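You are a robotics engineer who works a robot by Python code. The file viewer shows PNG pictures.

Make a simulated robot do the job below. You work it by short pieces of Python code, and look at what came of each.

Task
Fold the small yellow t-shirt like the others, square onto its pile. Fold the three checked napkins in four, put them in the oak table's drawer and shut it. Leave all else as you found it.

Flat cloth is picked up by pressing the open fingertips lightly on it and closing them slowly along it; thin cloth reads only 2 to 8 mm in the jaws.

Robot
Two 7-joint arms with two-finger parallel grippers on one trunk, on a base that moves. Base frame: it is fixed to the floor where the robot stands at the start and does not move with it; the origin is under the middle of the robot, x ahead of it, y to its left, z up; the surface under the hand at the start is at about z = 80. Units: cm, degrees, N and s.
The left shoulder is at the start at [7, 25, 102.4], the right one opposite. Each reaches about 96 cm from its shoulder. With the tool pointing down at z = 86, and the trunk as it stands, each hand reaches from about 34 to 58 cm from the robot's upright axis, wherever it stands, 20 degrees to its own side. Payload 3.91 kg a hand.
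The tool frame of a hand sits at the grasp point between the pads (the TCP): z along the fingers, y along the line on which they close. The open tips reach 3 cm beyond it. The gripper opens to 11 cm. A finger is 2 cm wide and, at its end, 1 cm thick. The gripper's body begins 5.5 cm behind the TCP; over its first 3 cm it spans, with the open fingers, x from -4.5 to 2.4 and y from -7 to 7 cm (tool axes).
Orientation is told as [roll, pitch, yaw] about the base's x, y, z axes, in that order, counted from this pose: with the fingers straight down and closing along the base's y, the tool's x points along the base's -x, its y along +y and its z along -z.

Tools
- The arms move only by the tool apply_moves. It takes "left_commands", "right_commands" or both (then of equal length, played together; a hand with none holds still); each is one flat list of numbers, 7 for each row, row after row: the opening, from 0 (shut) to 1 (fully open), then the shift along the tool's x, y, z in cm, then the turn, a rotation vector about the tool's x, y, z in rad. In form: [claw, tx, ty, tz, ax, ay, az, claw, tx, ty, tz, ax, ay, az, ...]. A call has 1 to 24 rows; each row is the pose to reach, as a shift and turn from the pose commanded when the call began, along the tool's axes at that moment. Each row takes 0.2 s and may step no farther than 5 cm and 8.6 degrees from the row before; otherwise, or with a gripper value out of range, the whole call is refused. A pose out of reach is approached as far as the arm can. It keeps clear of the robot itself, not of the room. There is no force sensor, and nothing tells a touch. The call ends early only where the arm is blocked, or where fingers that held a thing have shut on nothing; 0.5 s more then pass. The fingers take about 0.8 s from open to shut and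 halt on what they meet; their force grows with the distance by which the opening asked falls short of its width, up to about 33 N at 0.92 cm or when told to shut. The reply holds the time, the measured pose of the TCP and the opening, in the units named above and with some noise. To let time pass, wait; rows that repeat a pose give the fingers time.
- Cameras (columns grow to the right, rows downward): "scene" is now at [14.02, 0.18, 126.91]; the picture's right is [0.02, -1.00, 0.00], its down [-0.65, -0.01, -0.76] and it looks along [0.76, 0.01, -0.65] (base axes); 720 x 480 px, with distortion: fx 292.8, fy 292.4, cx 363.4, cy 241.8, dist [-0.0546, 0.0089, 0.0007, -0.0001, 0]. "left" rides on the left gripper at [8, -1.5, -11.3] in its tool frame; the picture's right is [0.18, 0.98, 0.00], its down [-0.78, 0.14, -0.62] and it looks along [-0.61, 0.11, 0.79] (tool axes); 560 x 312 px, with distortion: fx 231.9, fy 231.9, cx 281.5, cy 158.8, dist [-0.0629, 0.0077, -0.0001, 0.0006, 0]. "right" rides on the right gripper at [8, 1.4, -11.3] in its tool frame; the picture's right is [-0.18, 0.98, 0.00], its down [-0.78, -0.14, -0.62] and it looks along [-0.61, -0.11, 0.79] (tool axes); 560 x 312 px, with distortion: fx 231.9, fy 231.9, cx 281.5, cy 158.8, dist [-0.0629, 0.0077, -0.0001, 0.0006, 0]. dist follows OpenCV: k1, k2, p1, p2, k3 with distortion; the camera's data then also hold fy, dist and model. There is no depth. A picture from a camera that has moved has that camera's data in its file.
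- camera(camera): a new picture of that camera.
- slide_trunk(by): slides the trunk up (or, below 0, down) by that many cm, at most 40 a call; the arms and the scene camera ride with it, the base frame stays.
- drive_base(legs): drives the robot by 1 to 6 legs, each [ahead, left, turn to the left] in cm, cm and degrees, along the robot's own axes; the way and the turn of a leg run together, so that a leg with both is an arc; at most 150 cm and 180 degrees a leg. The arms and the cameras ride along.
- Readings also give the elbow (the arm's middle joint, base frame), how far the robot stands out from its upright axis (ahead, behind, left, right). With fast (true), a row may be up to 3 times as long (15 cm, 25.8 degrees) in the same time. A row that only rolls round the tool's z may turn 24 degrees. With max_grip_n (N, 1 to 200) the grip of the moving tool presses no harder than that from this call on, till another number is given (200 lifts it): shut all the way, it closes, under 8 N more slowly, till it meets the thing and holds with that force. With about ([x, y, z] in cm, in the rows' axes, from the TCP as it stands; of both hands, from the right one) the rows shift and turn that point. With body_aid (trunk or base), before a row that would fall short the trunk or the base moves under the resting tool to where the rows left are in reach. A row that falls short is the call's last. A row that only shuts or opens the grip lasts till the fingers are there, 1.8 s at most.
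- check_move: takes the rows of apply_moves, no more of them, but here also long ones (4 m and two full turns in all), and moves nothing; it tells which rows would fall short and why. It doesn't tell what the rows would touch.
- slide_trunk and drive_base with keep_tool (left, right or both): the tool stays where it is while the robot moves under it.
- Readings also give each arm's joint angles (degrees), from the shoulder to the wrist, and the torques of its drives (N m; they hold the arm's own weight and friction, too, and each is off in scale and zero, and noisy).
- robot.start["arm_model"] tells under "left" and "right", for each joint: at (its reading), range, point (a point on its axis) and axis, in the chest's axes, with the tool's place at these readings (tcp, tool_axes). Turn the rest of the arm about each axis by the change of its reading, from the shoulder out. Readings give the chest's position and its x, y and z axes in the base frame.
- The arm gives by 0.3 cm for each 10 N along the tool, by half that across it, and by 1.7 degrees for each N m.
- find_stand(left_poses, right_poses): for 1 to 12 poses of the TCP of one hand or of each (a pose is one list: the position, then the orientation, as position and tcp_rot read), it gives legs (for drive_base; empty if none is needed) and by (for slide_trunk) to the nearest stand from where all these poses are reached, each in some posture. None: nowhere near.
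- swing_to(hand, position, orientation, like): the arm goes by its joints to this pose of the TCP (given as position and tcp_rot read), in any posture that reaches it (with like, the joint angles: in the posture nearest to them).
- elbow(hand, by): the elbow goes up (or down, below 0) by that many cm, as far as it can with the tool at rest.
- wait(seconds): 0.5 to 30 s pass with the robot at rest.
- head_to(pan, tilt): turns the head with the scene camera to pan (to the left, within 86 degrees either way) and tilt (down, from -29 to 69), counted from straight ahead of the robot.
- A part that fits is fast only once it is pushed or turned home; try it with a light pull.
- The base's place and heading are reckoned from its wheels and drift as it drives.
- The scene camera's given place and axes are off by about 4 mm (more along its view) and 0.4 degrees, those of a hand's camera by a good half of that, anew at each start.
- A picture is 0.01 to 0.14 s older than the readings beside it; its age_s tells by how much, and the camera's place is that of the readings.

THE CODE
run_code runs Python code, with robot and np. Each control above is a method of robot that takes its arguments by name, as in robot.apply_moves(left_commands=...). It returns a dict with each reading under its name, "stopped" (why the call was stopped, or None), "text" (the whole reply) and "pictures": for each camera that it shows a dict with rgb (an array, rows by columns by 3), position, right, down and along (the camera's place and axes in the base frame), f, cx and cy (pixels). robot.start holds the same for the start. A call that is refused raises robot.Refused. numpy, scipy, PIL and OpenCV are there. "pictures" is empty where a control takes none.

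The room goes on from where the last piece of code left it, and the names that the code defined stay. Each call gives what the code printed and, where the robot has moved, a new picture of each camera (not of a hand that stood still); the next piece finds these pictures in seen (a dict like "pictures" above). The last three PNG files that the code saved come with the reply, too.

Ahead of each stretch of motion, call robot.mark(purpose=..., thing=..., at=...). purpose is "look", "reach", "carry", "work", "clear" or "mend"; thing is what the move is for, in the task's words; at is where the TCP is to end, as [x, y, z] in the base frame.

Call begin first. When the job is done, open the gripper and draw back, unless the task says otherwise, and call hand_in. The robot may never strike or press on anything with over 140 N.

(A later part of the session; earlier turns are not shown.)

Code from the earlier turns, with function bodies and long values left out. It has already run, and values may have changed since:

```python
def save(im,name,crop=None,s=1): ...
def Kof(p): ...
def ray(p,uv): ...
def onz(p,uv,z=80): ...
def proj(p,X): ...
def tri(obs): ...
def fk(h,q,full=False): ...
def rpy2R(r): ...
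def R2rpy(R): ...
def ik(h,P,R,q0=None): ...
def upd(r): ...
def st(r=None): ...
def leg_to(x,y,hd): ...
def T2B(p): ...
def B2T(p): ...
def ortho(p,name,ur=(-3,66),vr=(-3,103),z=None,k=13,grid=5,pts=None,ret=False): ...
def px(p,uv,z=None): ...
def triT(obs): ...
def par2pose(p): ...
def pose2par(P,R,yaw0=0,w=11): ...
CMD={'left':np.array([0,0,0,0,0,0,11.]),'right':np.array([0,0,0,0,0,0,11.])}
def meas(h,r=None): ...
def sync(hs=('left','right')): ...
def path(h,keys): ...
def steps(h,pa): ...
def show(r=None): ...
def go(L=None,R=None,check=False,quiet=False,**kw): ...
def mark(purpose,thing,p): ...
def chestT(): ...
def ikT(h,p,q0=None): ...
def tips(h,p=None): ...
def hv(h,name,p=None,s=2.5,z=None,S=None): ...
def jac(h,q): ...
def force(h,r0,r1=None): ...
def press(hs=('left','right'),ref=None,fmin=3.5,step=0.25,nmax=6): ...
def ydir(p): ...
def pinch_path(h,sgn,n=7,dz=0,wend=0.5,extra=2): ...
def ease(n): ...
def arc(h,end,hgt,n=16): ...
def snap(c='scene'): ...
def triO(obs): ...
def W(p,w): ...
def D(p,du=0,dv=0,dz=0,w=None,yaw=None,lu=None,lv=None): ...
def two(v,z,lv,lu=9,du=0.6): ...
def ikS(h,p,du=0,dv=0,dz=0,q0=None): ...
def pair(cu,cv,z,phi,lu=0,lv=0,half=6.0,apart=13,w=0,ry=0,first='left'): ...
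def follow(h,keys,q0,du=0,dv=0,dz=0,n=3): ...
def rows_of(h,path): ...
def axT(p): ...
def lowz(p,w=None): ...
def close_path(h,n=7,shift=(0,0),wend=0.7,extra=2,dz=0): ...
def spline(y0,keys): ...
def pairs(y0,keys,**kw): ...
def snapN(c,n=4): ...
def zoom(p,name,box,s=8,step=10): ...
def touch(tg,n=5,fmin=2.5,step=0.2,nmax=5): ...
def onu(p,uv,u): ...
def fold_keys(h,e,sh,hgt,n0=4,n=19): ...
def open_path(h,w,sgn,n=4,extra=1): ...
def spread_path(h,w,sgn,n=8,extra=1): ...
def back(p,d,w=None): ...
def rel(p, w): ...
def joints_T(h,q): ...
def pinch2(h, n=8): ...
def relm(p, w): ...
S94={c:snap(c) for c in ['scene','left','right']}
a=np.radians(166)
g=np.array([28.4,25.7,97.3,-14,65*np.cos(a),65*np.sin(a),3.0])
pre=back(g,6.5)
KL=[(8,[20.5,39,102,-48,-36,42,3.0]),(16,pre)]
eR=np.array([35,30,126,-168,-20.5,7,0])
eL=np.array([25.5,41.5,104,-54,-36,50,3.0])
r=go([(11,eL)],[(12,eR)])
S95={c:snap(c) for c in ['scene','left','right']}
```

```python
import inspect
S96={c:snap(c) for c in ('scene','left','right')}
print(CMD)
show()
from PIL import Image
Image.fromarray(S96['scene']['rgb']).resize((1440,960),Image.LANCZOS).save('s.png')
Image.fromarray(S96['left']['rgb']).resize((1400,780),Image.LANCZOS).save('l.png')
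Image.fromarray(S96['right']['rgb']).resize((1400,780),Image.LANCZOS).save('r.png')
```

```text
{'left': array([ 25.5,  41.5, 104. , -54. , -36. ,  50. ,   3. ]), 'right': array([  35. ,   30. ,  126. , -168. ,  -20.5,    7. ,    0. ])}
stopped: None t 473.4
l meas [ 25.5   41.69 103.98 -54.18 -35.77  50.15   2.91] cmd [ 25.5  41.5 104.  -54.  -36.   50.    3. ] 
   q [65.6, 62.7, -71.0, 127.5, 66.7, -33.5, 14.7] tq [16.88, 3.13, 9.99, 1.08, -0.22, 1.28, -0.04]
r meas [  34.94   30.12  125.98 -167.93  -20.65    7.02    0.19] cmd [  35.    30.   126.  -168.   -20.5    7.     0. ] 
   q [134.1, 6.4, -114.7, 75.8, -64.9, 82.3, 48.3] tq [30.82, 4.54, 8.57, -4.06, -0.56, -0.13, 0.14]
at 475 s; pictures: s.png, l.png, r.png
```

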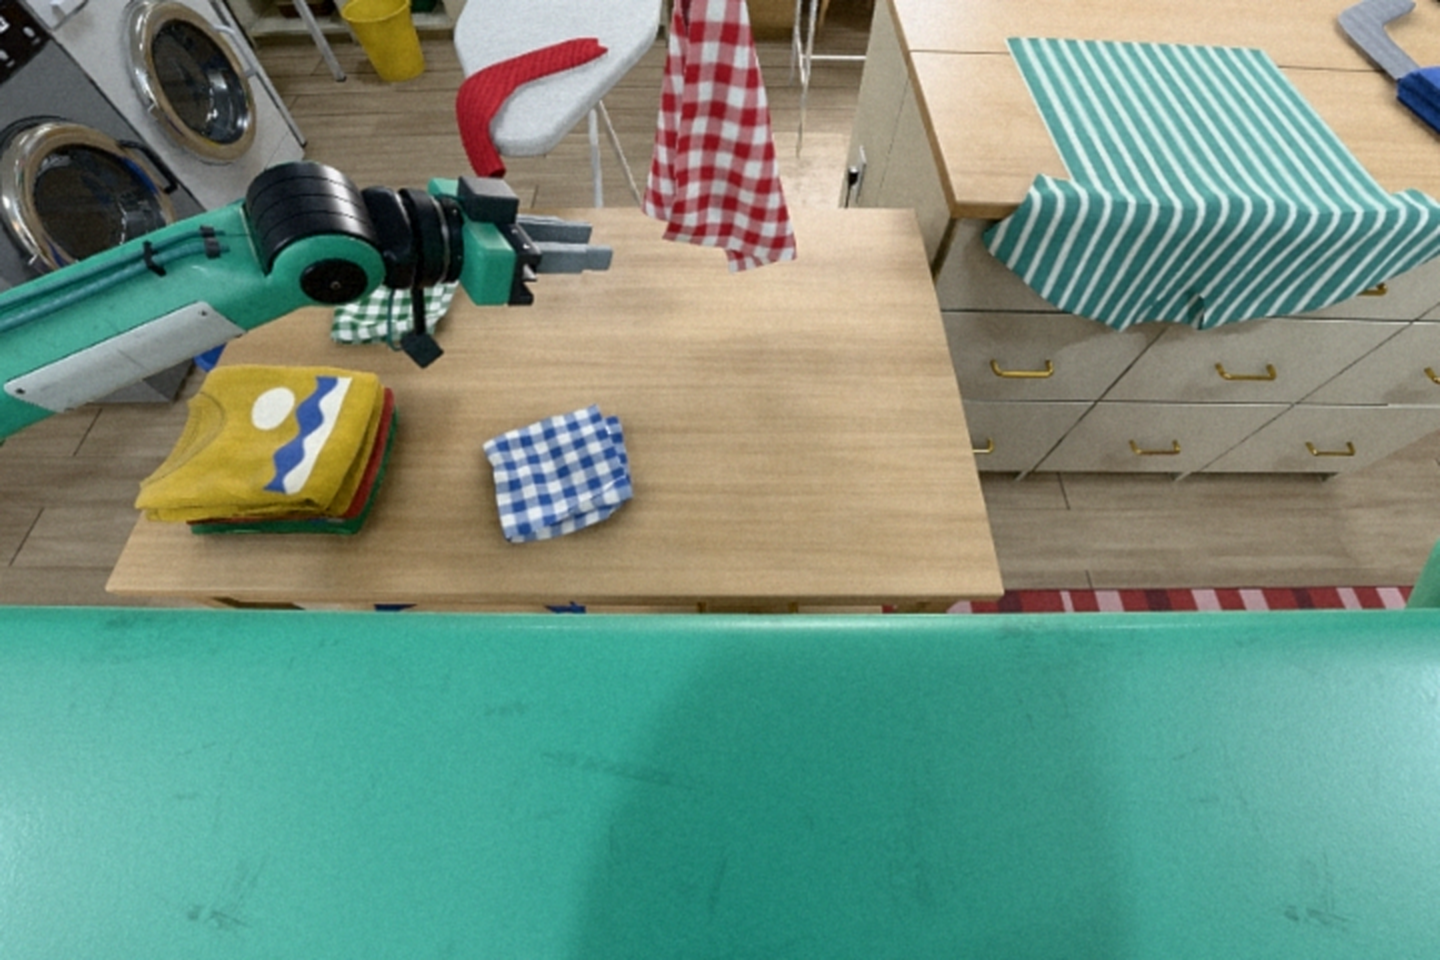

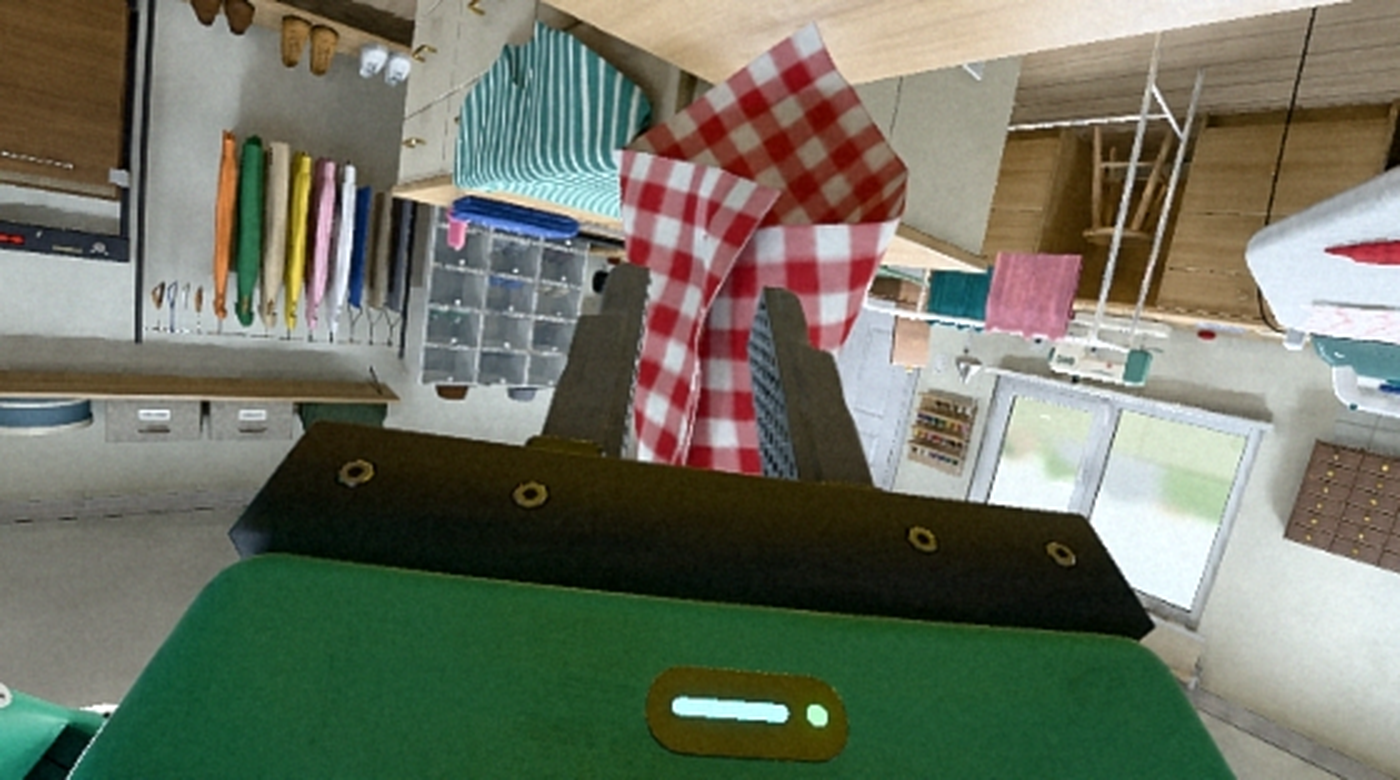

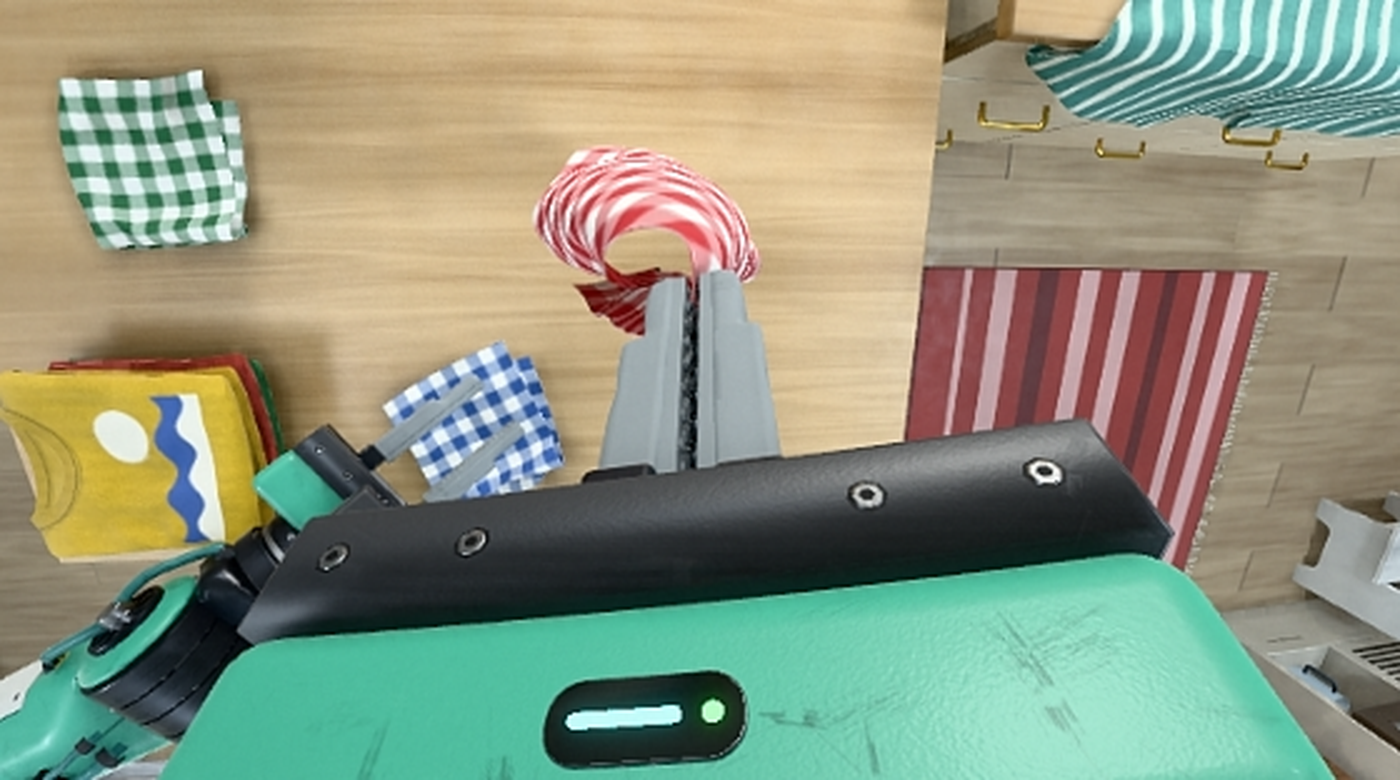

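```python
zoom(S96['scene'],'z1.png',(310,60,410,145),s=10)
zoom(S96['left'],'z2.png',(235,0,375,190),s=6)
zoom(S96['right'],'z3.png',(205,50,315,145),s=9)
```

```text
at 475 s; pictures: z1.png, z2.png, z3.png
```

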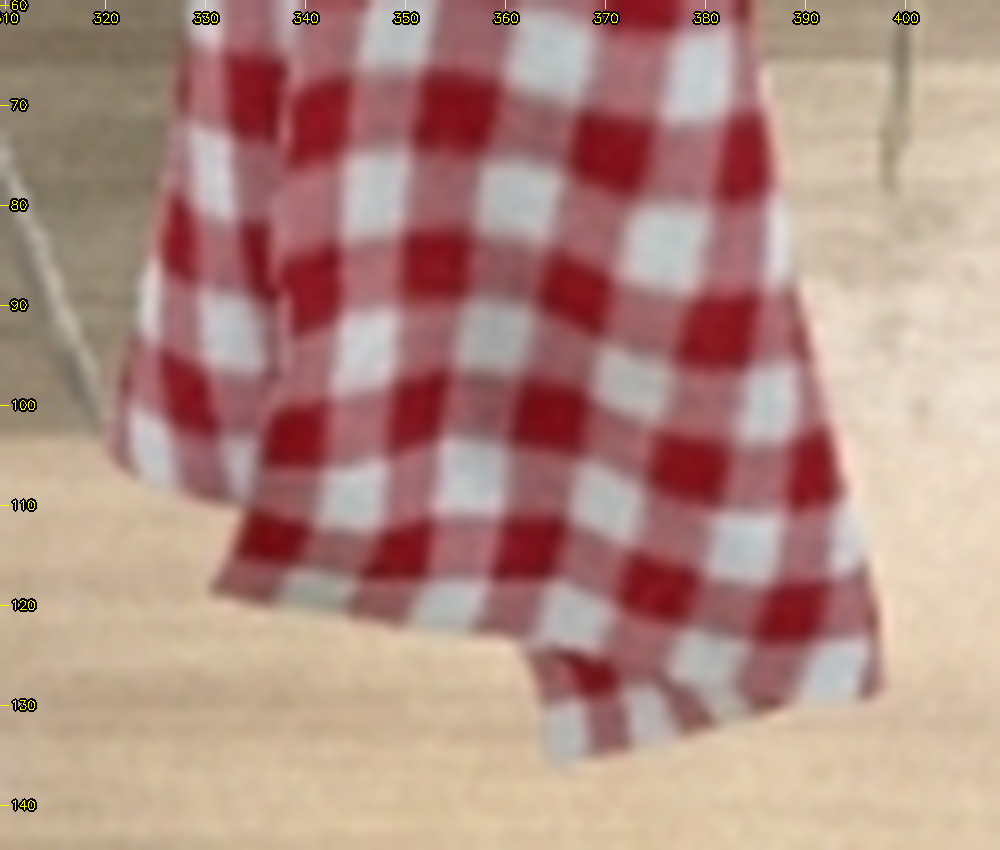

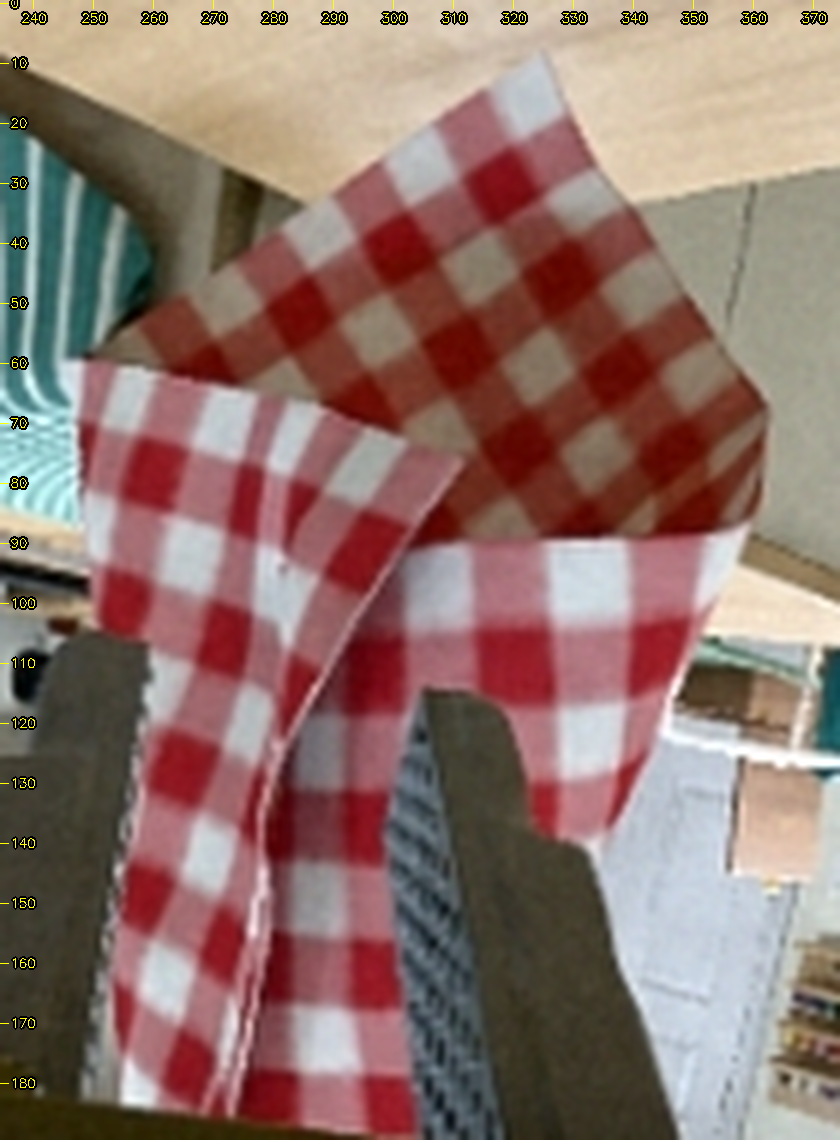

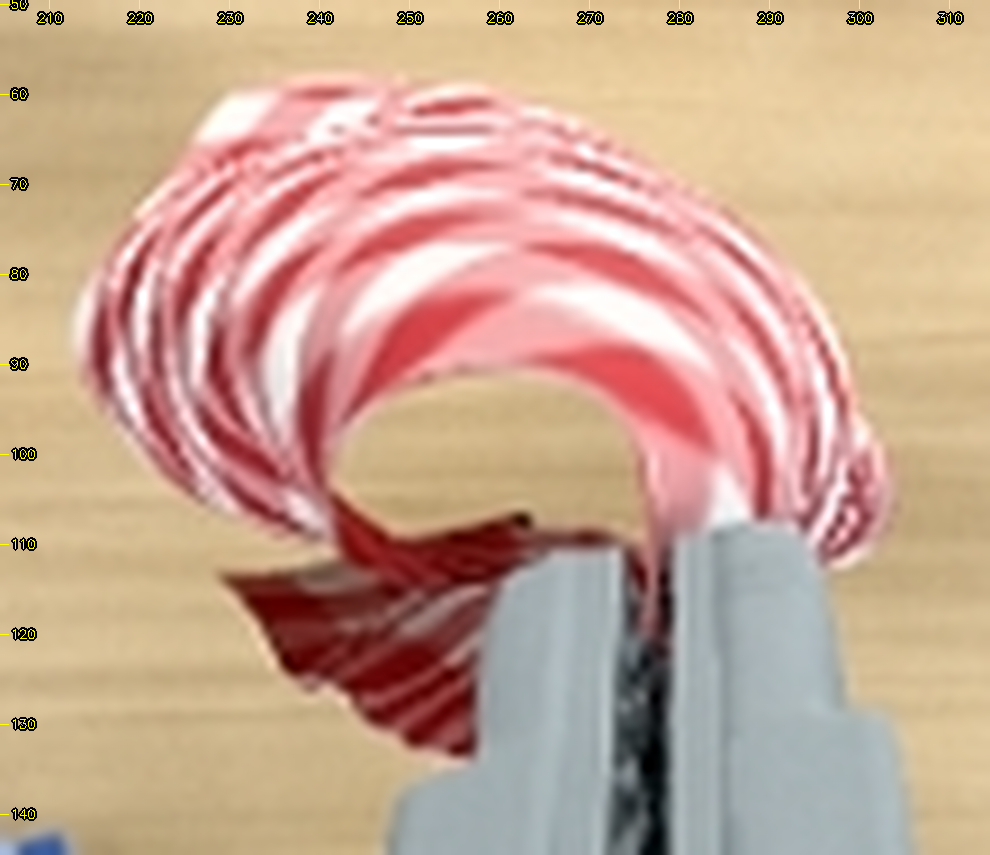

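```python
S=S96
def T2(a,b,c=None):
    o=[(S['scene'],a),(S['left'],b)]
    if c: o.append((S['right'],c))
    return triT(o)
print('R4',T2((330.5,119),(311.5,75.5),(229,113.5)), T2((330.5,119),(311.5,75.5)), triT([(S['left'],(311.5,75.5)),(S['right'],(229,113.5))]))
for a,b in [((337,120),(301.5,72)),((344.5,121),(293,69)),((351,122),(287.5,66.5)),((357.5,123),(280.5,65.5))]: print('bot',T2(a,b))
for a,b in [((332.5,115),(304,86)),((334.5,110.5),(297,99)),((335.5,106),(290,109)),((336.5,101),(285,118))]: print('side',T2(a,b))
print(axT(CMD['left']))
import time
for i in range(3):
    s=snap('left'); zoom(s,'w%d.png'%i,(235,0,375,190),s=4); time.sleep(0.4)
```

```text
R4 (array([32.98, 36.42, 98.78]), array([0.41, 0.34, 0.34])) (array([33.34, 36.46, 98.64]), array([0.3, 0.3])) (array([32.84, 36.37, 98.46]), array([0.22, 0.22]))
bot (array([33.22, 35.07, 98.33]), array([0.41, 0.41]))
bot (array([33.34, 33.5 , 97.92]), array([0.45, 0.45]))
bot (array([33.59, 32.14, 97.47]), array([0.43, 0.43]))
bot (array([33.58, 30.75, 97.23]), array([0.41, 0.41]))
side (array([33.08, 35.9 , 99.82]), array([0.33, 0.33]))
side (array([ 32.81,  35.38, 101.22]), array([0.26, 0.26]))
side (array([ 32.44,  35.02, 102.47]), array([0.35, 0.35]))
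side (array([ 32.32,  34.67, 103.59]), array([0.44, 0.44]))
[[-0.28  0.81  0.51]
 [ 0.38  0.59 -0.71]
 [-0.88 -0.   -0.48]]
at 475 s; pictures: w0.png, w1.png, w2.png
```

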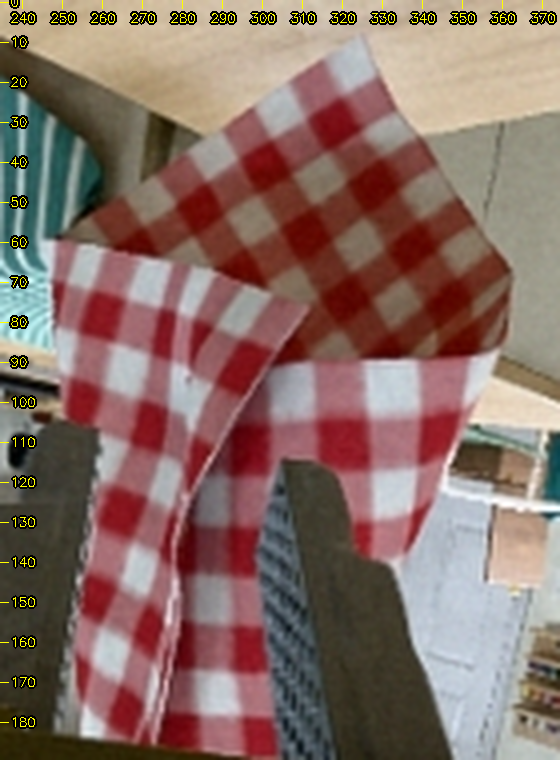

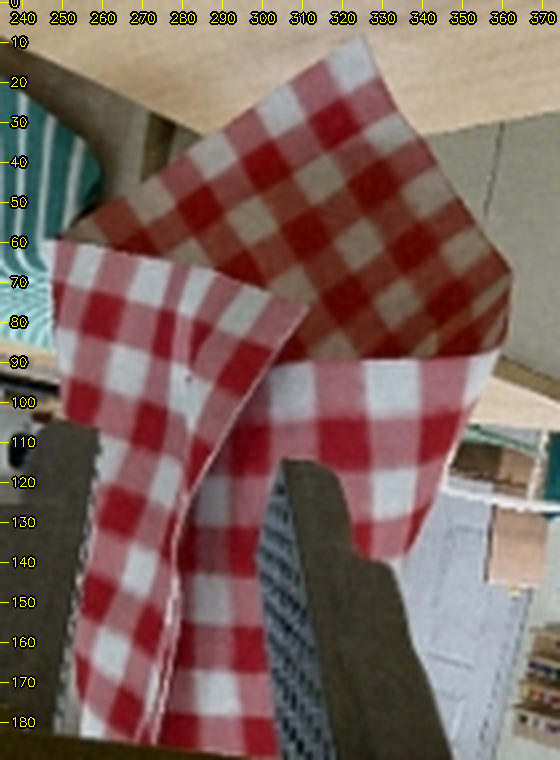

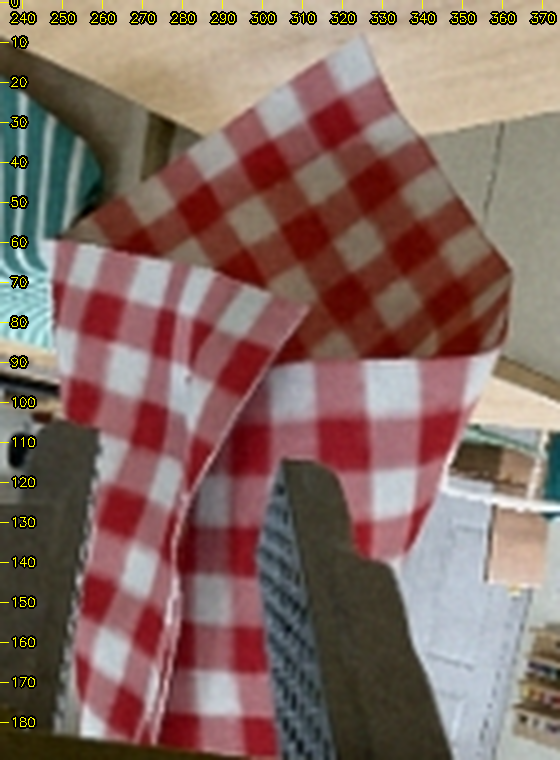

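```python
for a,b in [((322,106.5),(351,87.5)),((327,108.5),(334,88.5)),((331.5,110),(326,88.5)),((327,108.5),(326,88.5)),((331.5,110),(312,89)),((322,106.5),(338,88.5))]: print('wall',a,b,T2(a,b))
from scipy.optimize import least_squares
def ori_from(y,z,p0):
    y=np.array(y,float);z=np.array(z,float);z/=np.linalg.norm(z);y-=z*(y@z);y/=np.linalg.norm(y)
    def f(a):
        A=axT(np.array([0,0,0,a[0],a[1],a[2],0.]));return np.r_[A[:,1]-y,A[:,2]-z]
    r=least_squares(f,p0);return r.x,r.cost
o,c=ori_from((0.95,0.27,0.14),(0.30,-0.83,-0.47),(-70,-20,55));print(o,c)
G=np.array([32.9,34.2,99.25,*o,2.8]);print(axT(G))
PRE=back(G,4.5);print(PRE)
go([(8,PRE),(12,G)],None,check=True)
print(ikT('left',G))
print(robot.start['arm_model']['left'].keys() if hasattr(robot.start['arm_model']['left'],'keys') else robot.start['arm_model']['left'])
```

```text
wall (322, 106.5) (351, 87.5) (array([37.52, 38.62, 98.79]), array([0.12, 0.12]))
wall (327, 108.5) (334, 88.5) (array([36.19, 37.37, 99.25]), array([0.16, 0.16]))
wall (331.5, 110) (326, 88.5) (array([35.84, 36.43, 99.24]), array([0.06, 0.06]))
wall (327, 108.5) (326, 88.5) (array([35.31, 37.17, 99.65]), array([0.4, 0.4]))
wall (331.5, 110) (312, 89) (array([34.29, 36.11, 99.98]), array([0.45, 0.45]))
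wall (322, 106.5) (338, 88.5) (array([36.05, 38.26, 99.53]), array([0.45, 0.45]))
[-79.13 -21.06  58.27] 8.471779379350166e-23
[[-0.01  0.95  0.3 ]
 [ 0.49  0.27 -0.83]
 [-0.87  0.14 -0.47]]
[ 31.55  37.94 101.37 -79.13 -21.06  58.27   2.8 ]
{'left': array([1.5, 4. ])} every row is in reach
(array([ 61.,  44., -66., 104.,  94., -39., -35.]), 0.0)
dict_keys(['at', 'range', 'point', 'axis', 'slides', 'tcp', 'tool_axes'])
at 475 s; pictures: scene
```

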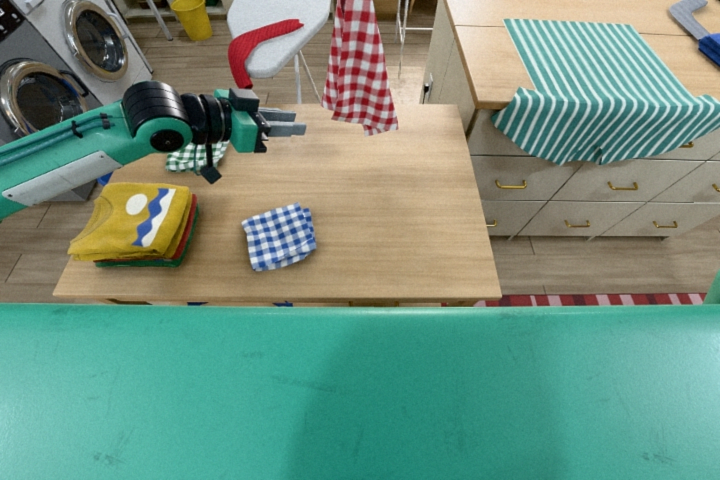

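```python
G=np.array([32.7,34.2,99.25,*o,2.7]);PRE=back(G,4.5)
mark('reach','red napkin',G)
go([(7,PRE)],None)
S97={c:snap(c) for c in ('scene','left','right')}
hv('left','l.png',S=S97['left'])
zoom(S97['scene'],'z1.png',(280,60,410,145),s=8)
zoom(S97['right'],'z3.png',(185,50,315,165),s=8)
```

```text
stopped: None t 476.8
l meas [ 31.36  38.06 101.35 -79.12 -21.08  58.61   2.59] cmd [ 31.35  37.94 101.37 -79.13 -21.06  58.27   2.7 ] 
   q [65.7, 51.8, -71.0, 108.2, 101.9, -35.7, -38.9] tq [20.66, 2.76, 10.5, 2.27, 0.17, 1.22, 0.11]
r meas [  34.95   30.18  125.98 -167.93  -20.65    7.02    0.19] cmd [  35.    30.   126.  -168.   -20.5    7.     0. ] 
   q [134.1, 6.4, -114.6, 75.8, -64.9, 82.3, 48.4] tq [30.82, 5.38, 8.35, -4.11, -0.5, -0.23, 0.32]
Traceback (most recent call last):
  File "code167", line 5, in <module>
    hv('left','l.png',S=S97['left'])
    ~~^^^^^^^^^^^^^^^^^^^^^^^^^^^^^^
  File "code12", line 7, in hv
    pic=(S or seen)[h]; im=cv2.resize(np.ascontiguousarray(pic['rgb']),None,fx=s,fy=s,interpolation=cv2.INTER_CUBIC)
        ~~~~~~~~~~~^^^
KeyError: 'left'
at 477 s; pictures: scene, left
```

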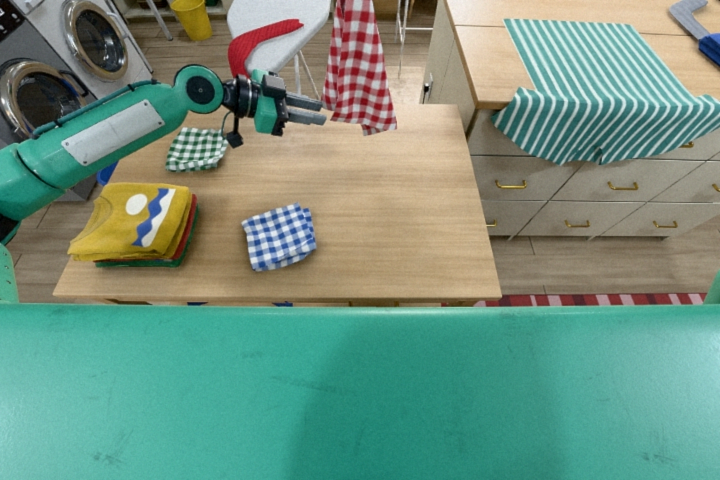

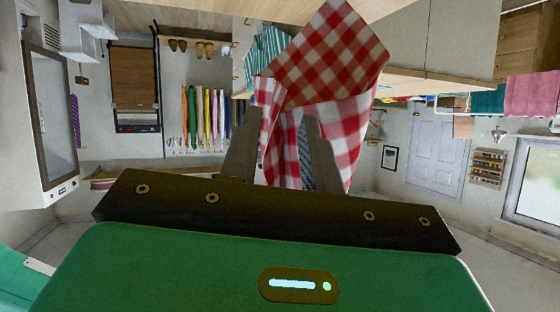

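```python
zoom(S97['left'],'l.png',(225,50,365,195),s=7)
zoom(S97['scene'],'z1.png',(280,60,410,145),s=8)
zoom(S97['right'],'z3.png',(185,50,315,165),s=8)
print(proj(S97['left'],np.array([32.9,36.4,98.6])))
```

```text
[[703.06 149.38]]
at 477 s; pictures: l.png, z1.png, z3.png
```

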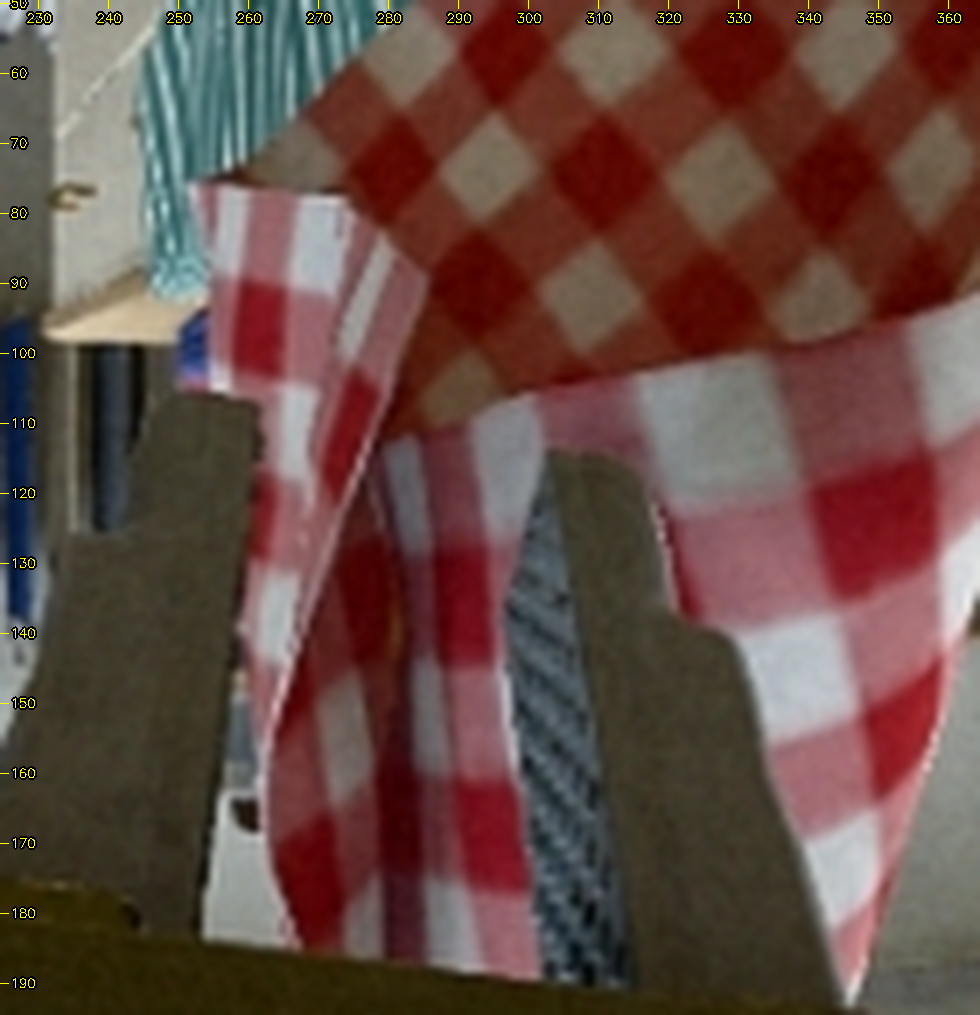

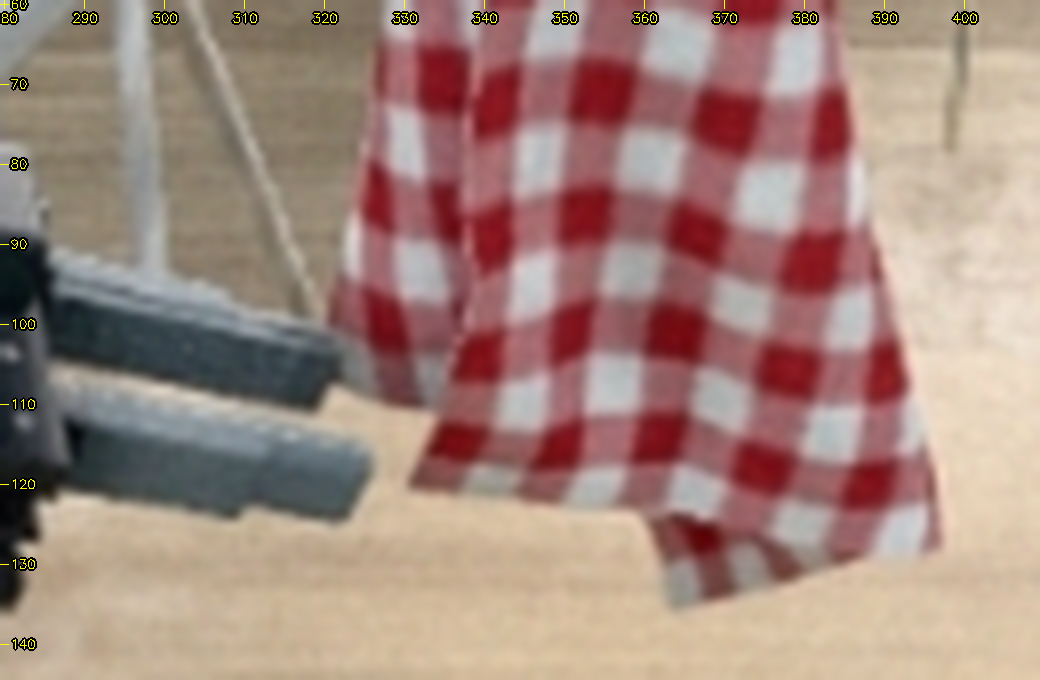

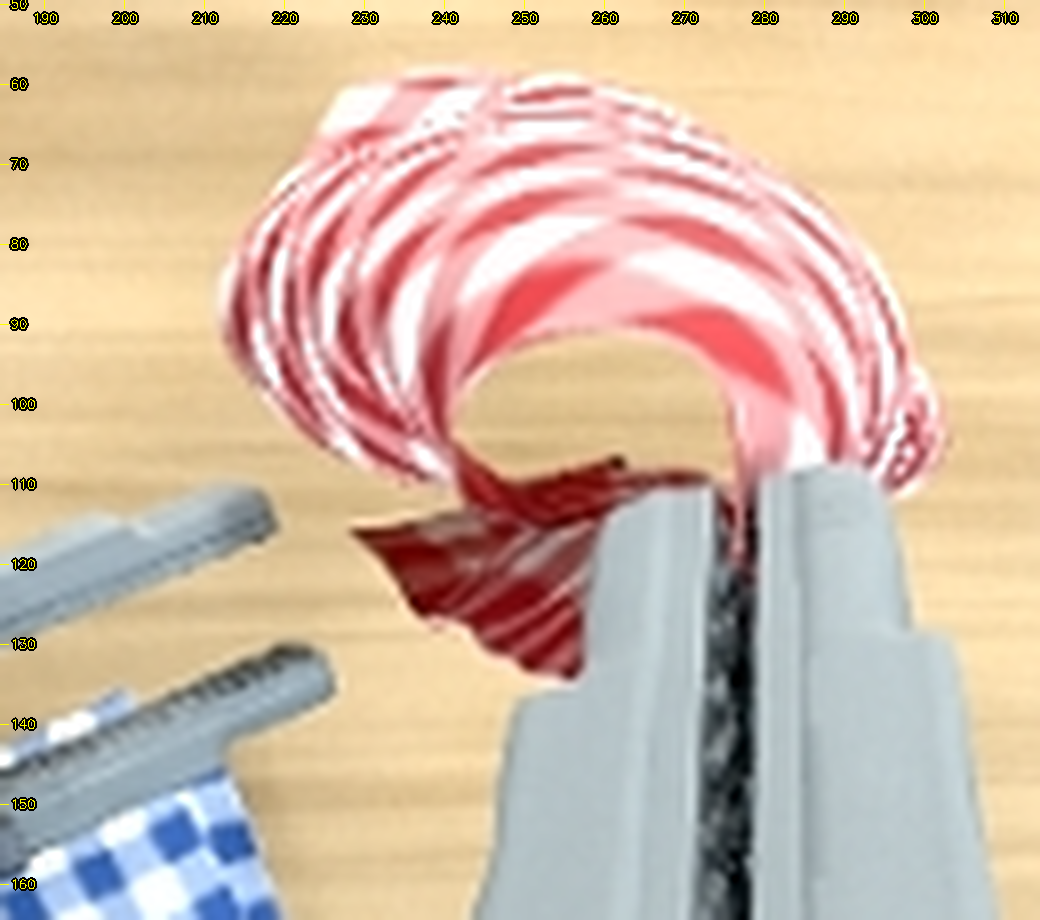

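```python
print(triT([(S97['left'],(286,89)),(S96['left'],(311.5,75.5))]), triT([(S97['left'],(286,89)),(S97['right'],(228,116))]))
G=np.array([32.35,34.3,99.15,*o,2.4])
go([(4,G),(5,D(G,w=0))],None)
S98={c:snap(c) for c in ('scene','left','right')}
zoom(S98['left'],'l.png',(225,40,365,195),s=6)
zoom(S98['scene'],'z1.png',(280,60,410,145),s=8)
zoom(S98['right'],'z3.png',(185,50,315,165),s=8)
```

```text
(array([31.86, 37.63, 98.79]), array([0., 0.])) (array([32.28, 36.43, 98.65]), array([0.04, 0.04]))
stopped: None t 478.7
l meas [ 32.35  34.41  99.13 -79.13 -20.84  58.22   0.19] cmd [ 32.35  34.3   99.15 -79.13 -21.06  58.27   0.  ] 
   q [66.2, 46.6, -74.4, 105.5, 96.9, -33.2, -35.4] tq [21.87, 1.31, 10.83, 1.94, 0.16, 1.14, 0.17]
r meas [  34.95   30.19  125.98 -167.93  -20.65    7.02    0.19] cmd [  35.    30.   126.  -168.   -20.5    7.     0. ] 
   q [134.1, 6.4, -114.7, 76.0, -65.0, 82.2, 48.5] tq [30.8, 5.85, 7.77, -3.83, -0.41, -0.15, 0.23]
at 479 s; pictures: scene, left, l.png, z1.png, z3.png
```

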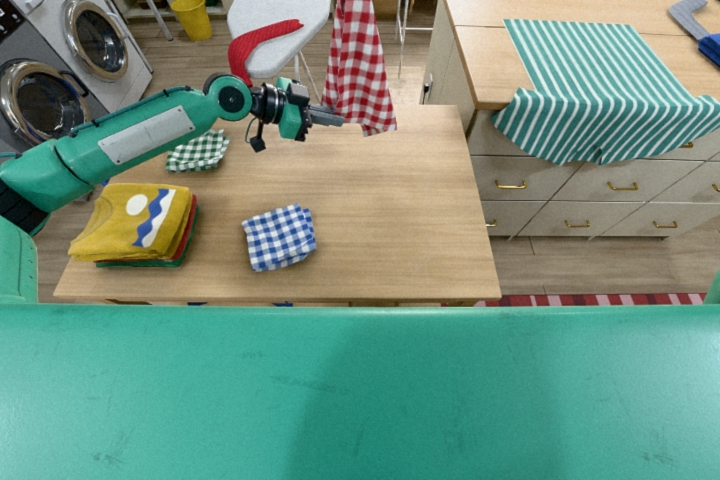

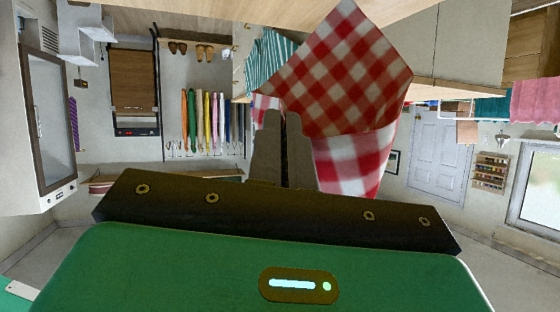

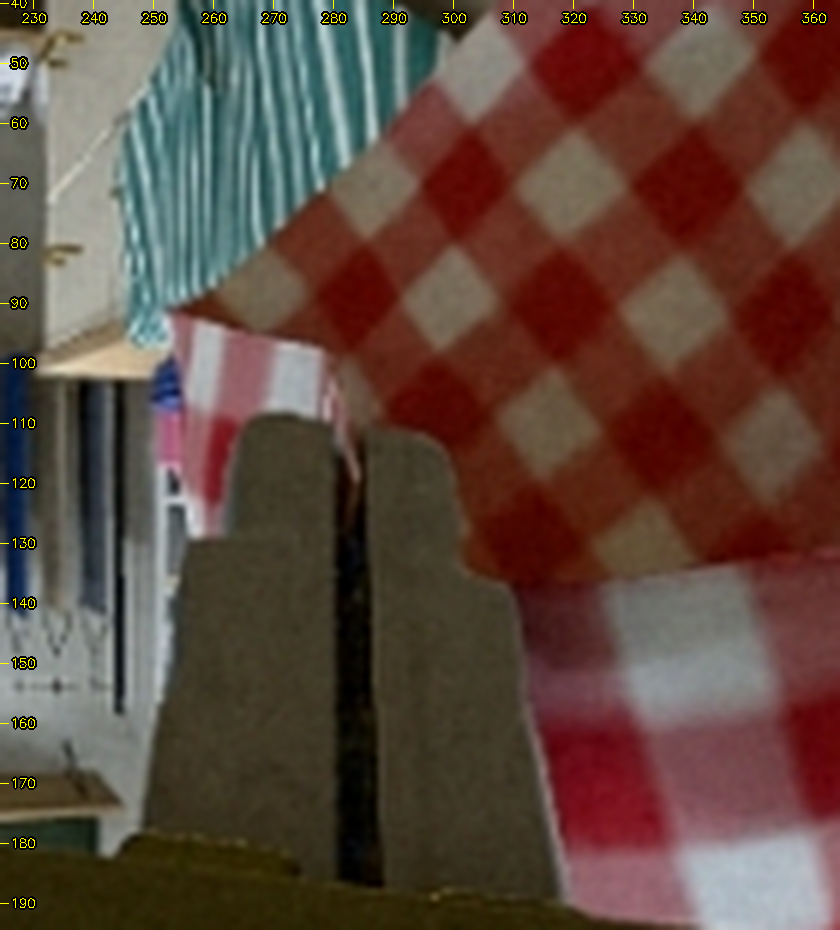

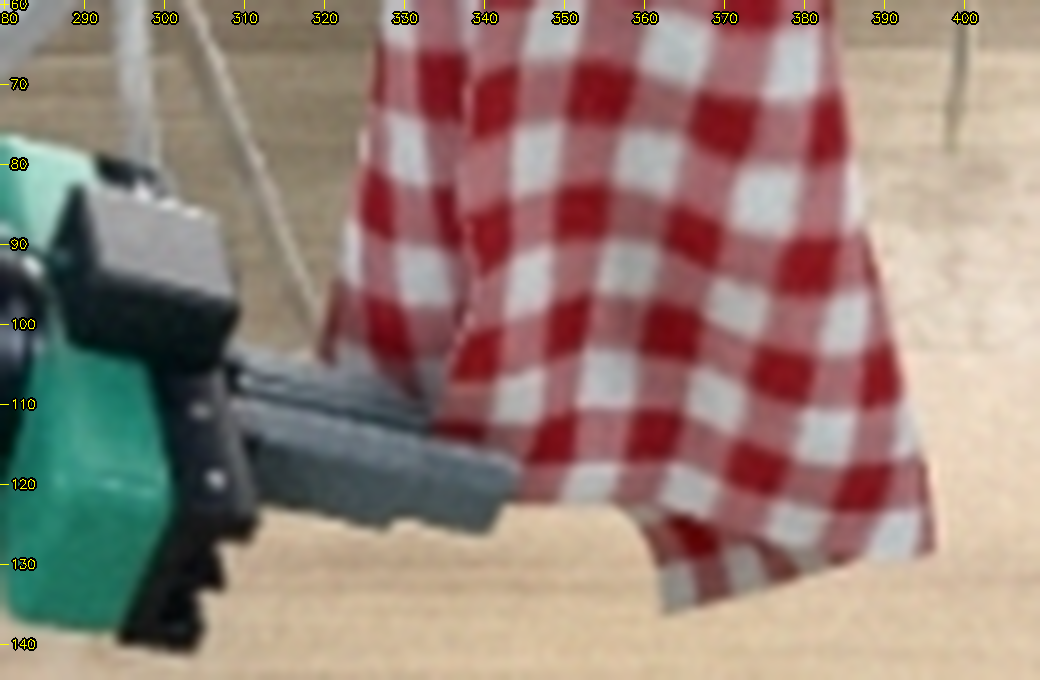

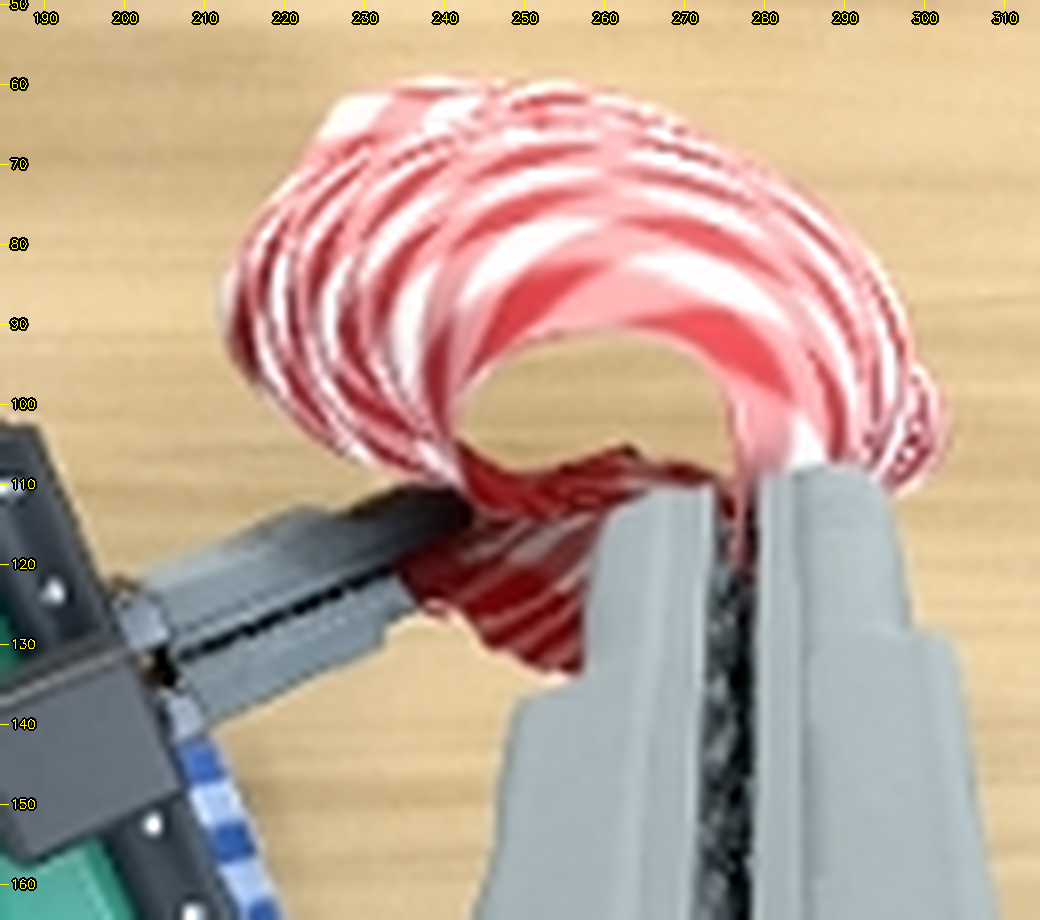

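```python
L1=np.array([20.0,26.5,104.5,-42,-12,42,0]); R1=np.array([35.5,23,121.5,-172,-17,7,0])
L2=np.array([10.8,14,113,-3,-8,22,0]); R2=np.array([35.5,14,113,-177,-12,7,0])
go([(8,L1),(16,L2)],[(8,R1),(16,R2)],check=True)
PL=path('left',[(8,L1),(16,L2)]) if False else None
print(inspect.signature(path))
def segd(a,b,c,d):
    t=np.linspace(0,1,25)[:,None];P=a+(b-a)*t;Q=c+(d-c)*t
    return np.linalg.norm(P[:,None]-Q[None],axis=2).min()
def armgap(pl,pr):
    ql,_=ikT('left',pl);qr,_=ikT('right',pr)
    A=np.array(joints_T('left',ql));B=np.array(joints_T('right',qr))
    A=np.vstack([A,pl[:3]]);B=np.vstack([B,pr[:3]])
    return min((round(segd(A[i],A[i+1],B[j],B[j+1]),1),i,j) for i in range(len(A)-1) for j in range(len(B)-1)),A[3].round(),B[3].round()
for pl,pr in [(L1,R1),(L2,R2),(D(L2,dv=-8),D(R2,dv=-8))]: print(armgap(pl,pr))
```

```text
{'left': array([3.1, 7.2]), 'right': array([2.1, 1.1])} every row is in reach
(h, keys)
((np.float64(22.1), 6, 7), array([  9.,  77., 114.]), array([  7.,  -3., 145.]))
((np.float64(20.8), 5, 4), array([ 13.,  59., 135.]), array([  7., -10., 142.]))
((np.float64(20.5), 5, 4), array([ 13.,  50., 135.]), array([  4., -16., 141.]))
at 479 s; pictures: scene
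```

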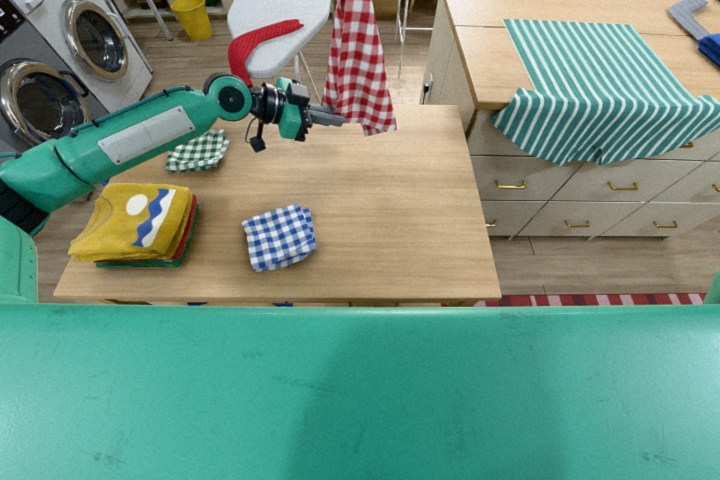

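```python
L1=np.array([19.0,26.5,108.5,-42,-12,42,0]); R1=np.array([35.5,23,123,-172,-17,7,0])
L2=np.array([10.3,11,113,-3,-8,22,0]); R2=np.array([35.5,11,113,-177,-12,7,0])
mark('carry','red napkin',L2)
go([(8,L1),(16,L2)],[(8,R1),(16,R2)])
S99={c:snap(c) for c in ('scene','left','right')}
zoom(S99['scene'],'z1.png',(330,0,600,310),s=3,step=20)
hv('left','l.png',S=S99);hv('right','r.png',S=S99)
```

```text
stopped: None t 483.6
l meas [ 10.35  11.13 112.93  -3.15  -7.91  22.19   0.19] cmd [ 10.3  11.  113.   -3.   -8.   22.    0. ] 
   q [101.7, 3.8, -79.4, 109.0, 90.5, -77.9, 104.6] tq [21.87, -0.3, 10.98, -2.06, -0.27, 0.65, 0.12]
r meas [  35.44   11.2   113.05 -176.91  -12.03    7.06    0.19] cmd [  35.5   11.   113.  -177.   -12.     7.     0. ] 
   q [128.6, 27.9, -124.3, 92.1, -70.6, 75.4, 50.5] tq [30.34, -2.3, 9.93, -3.29, -0.39, -0.19, 0.29]
at 484 s; pictures: scene, right, left, z1.png, l.png, r.png
```

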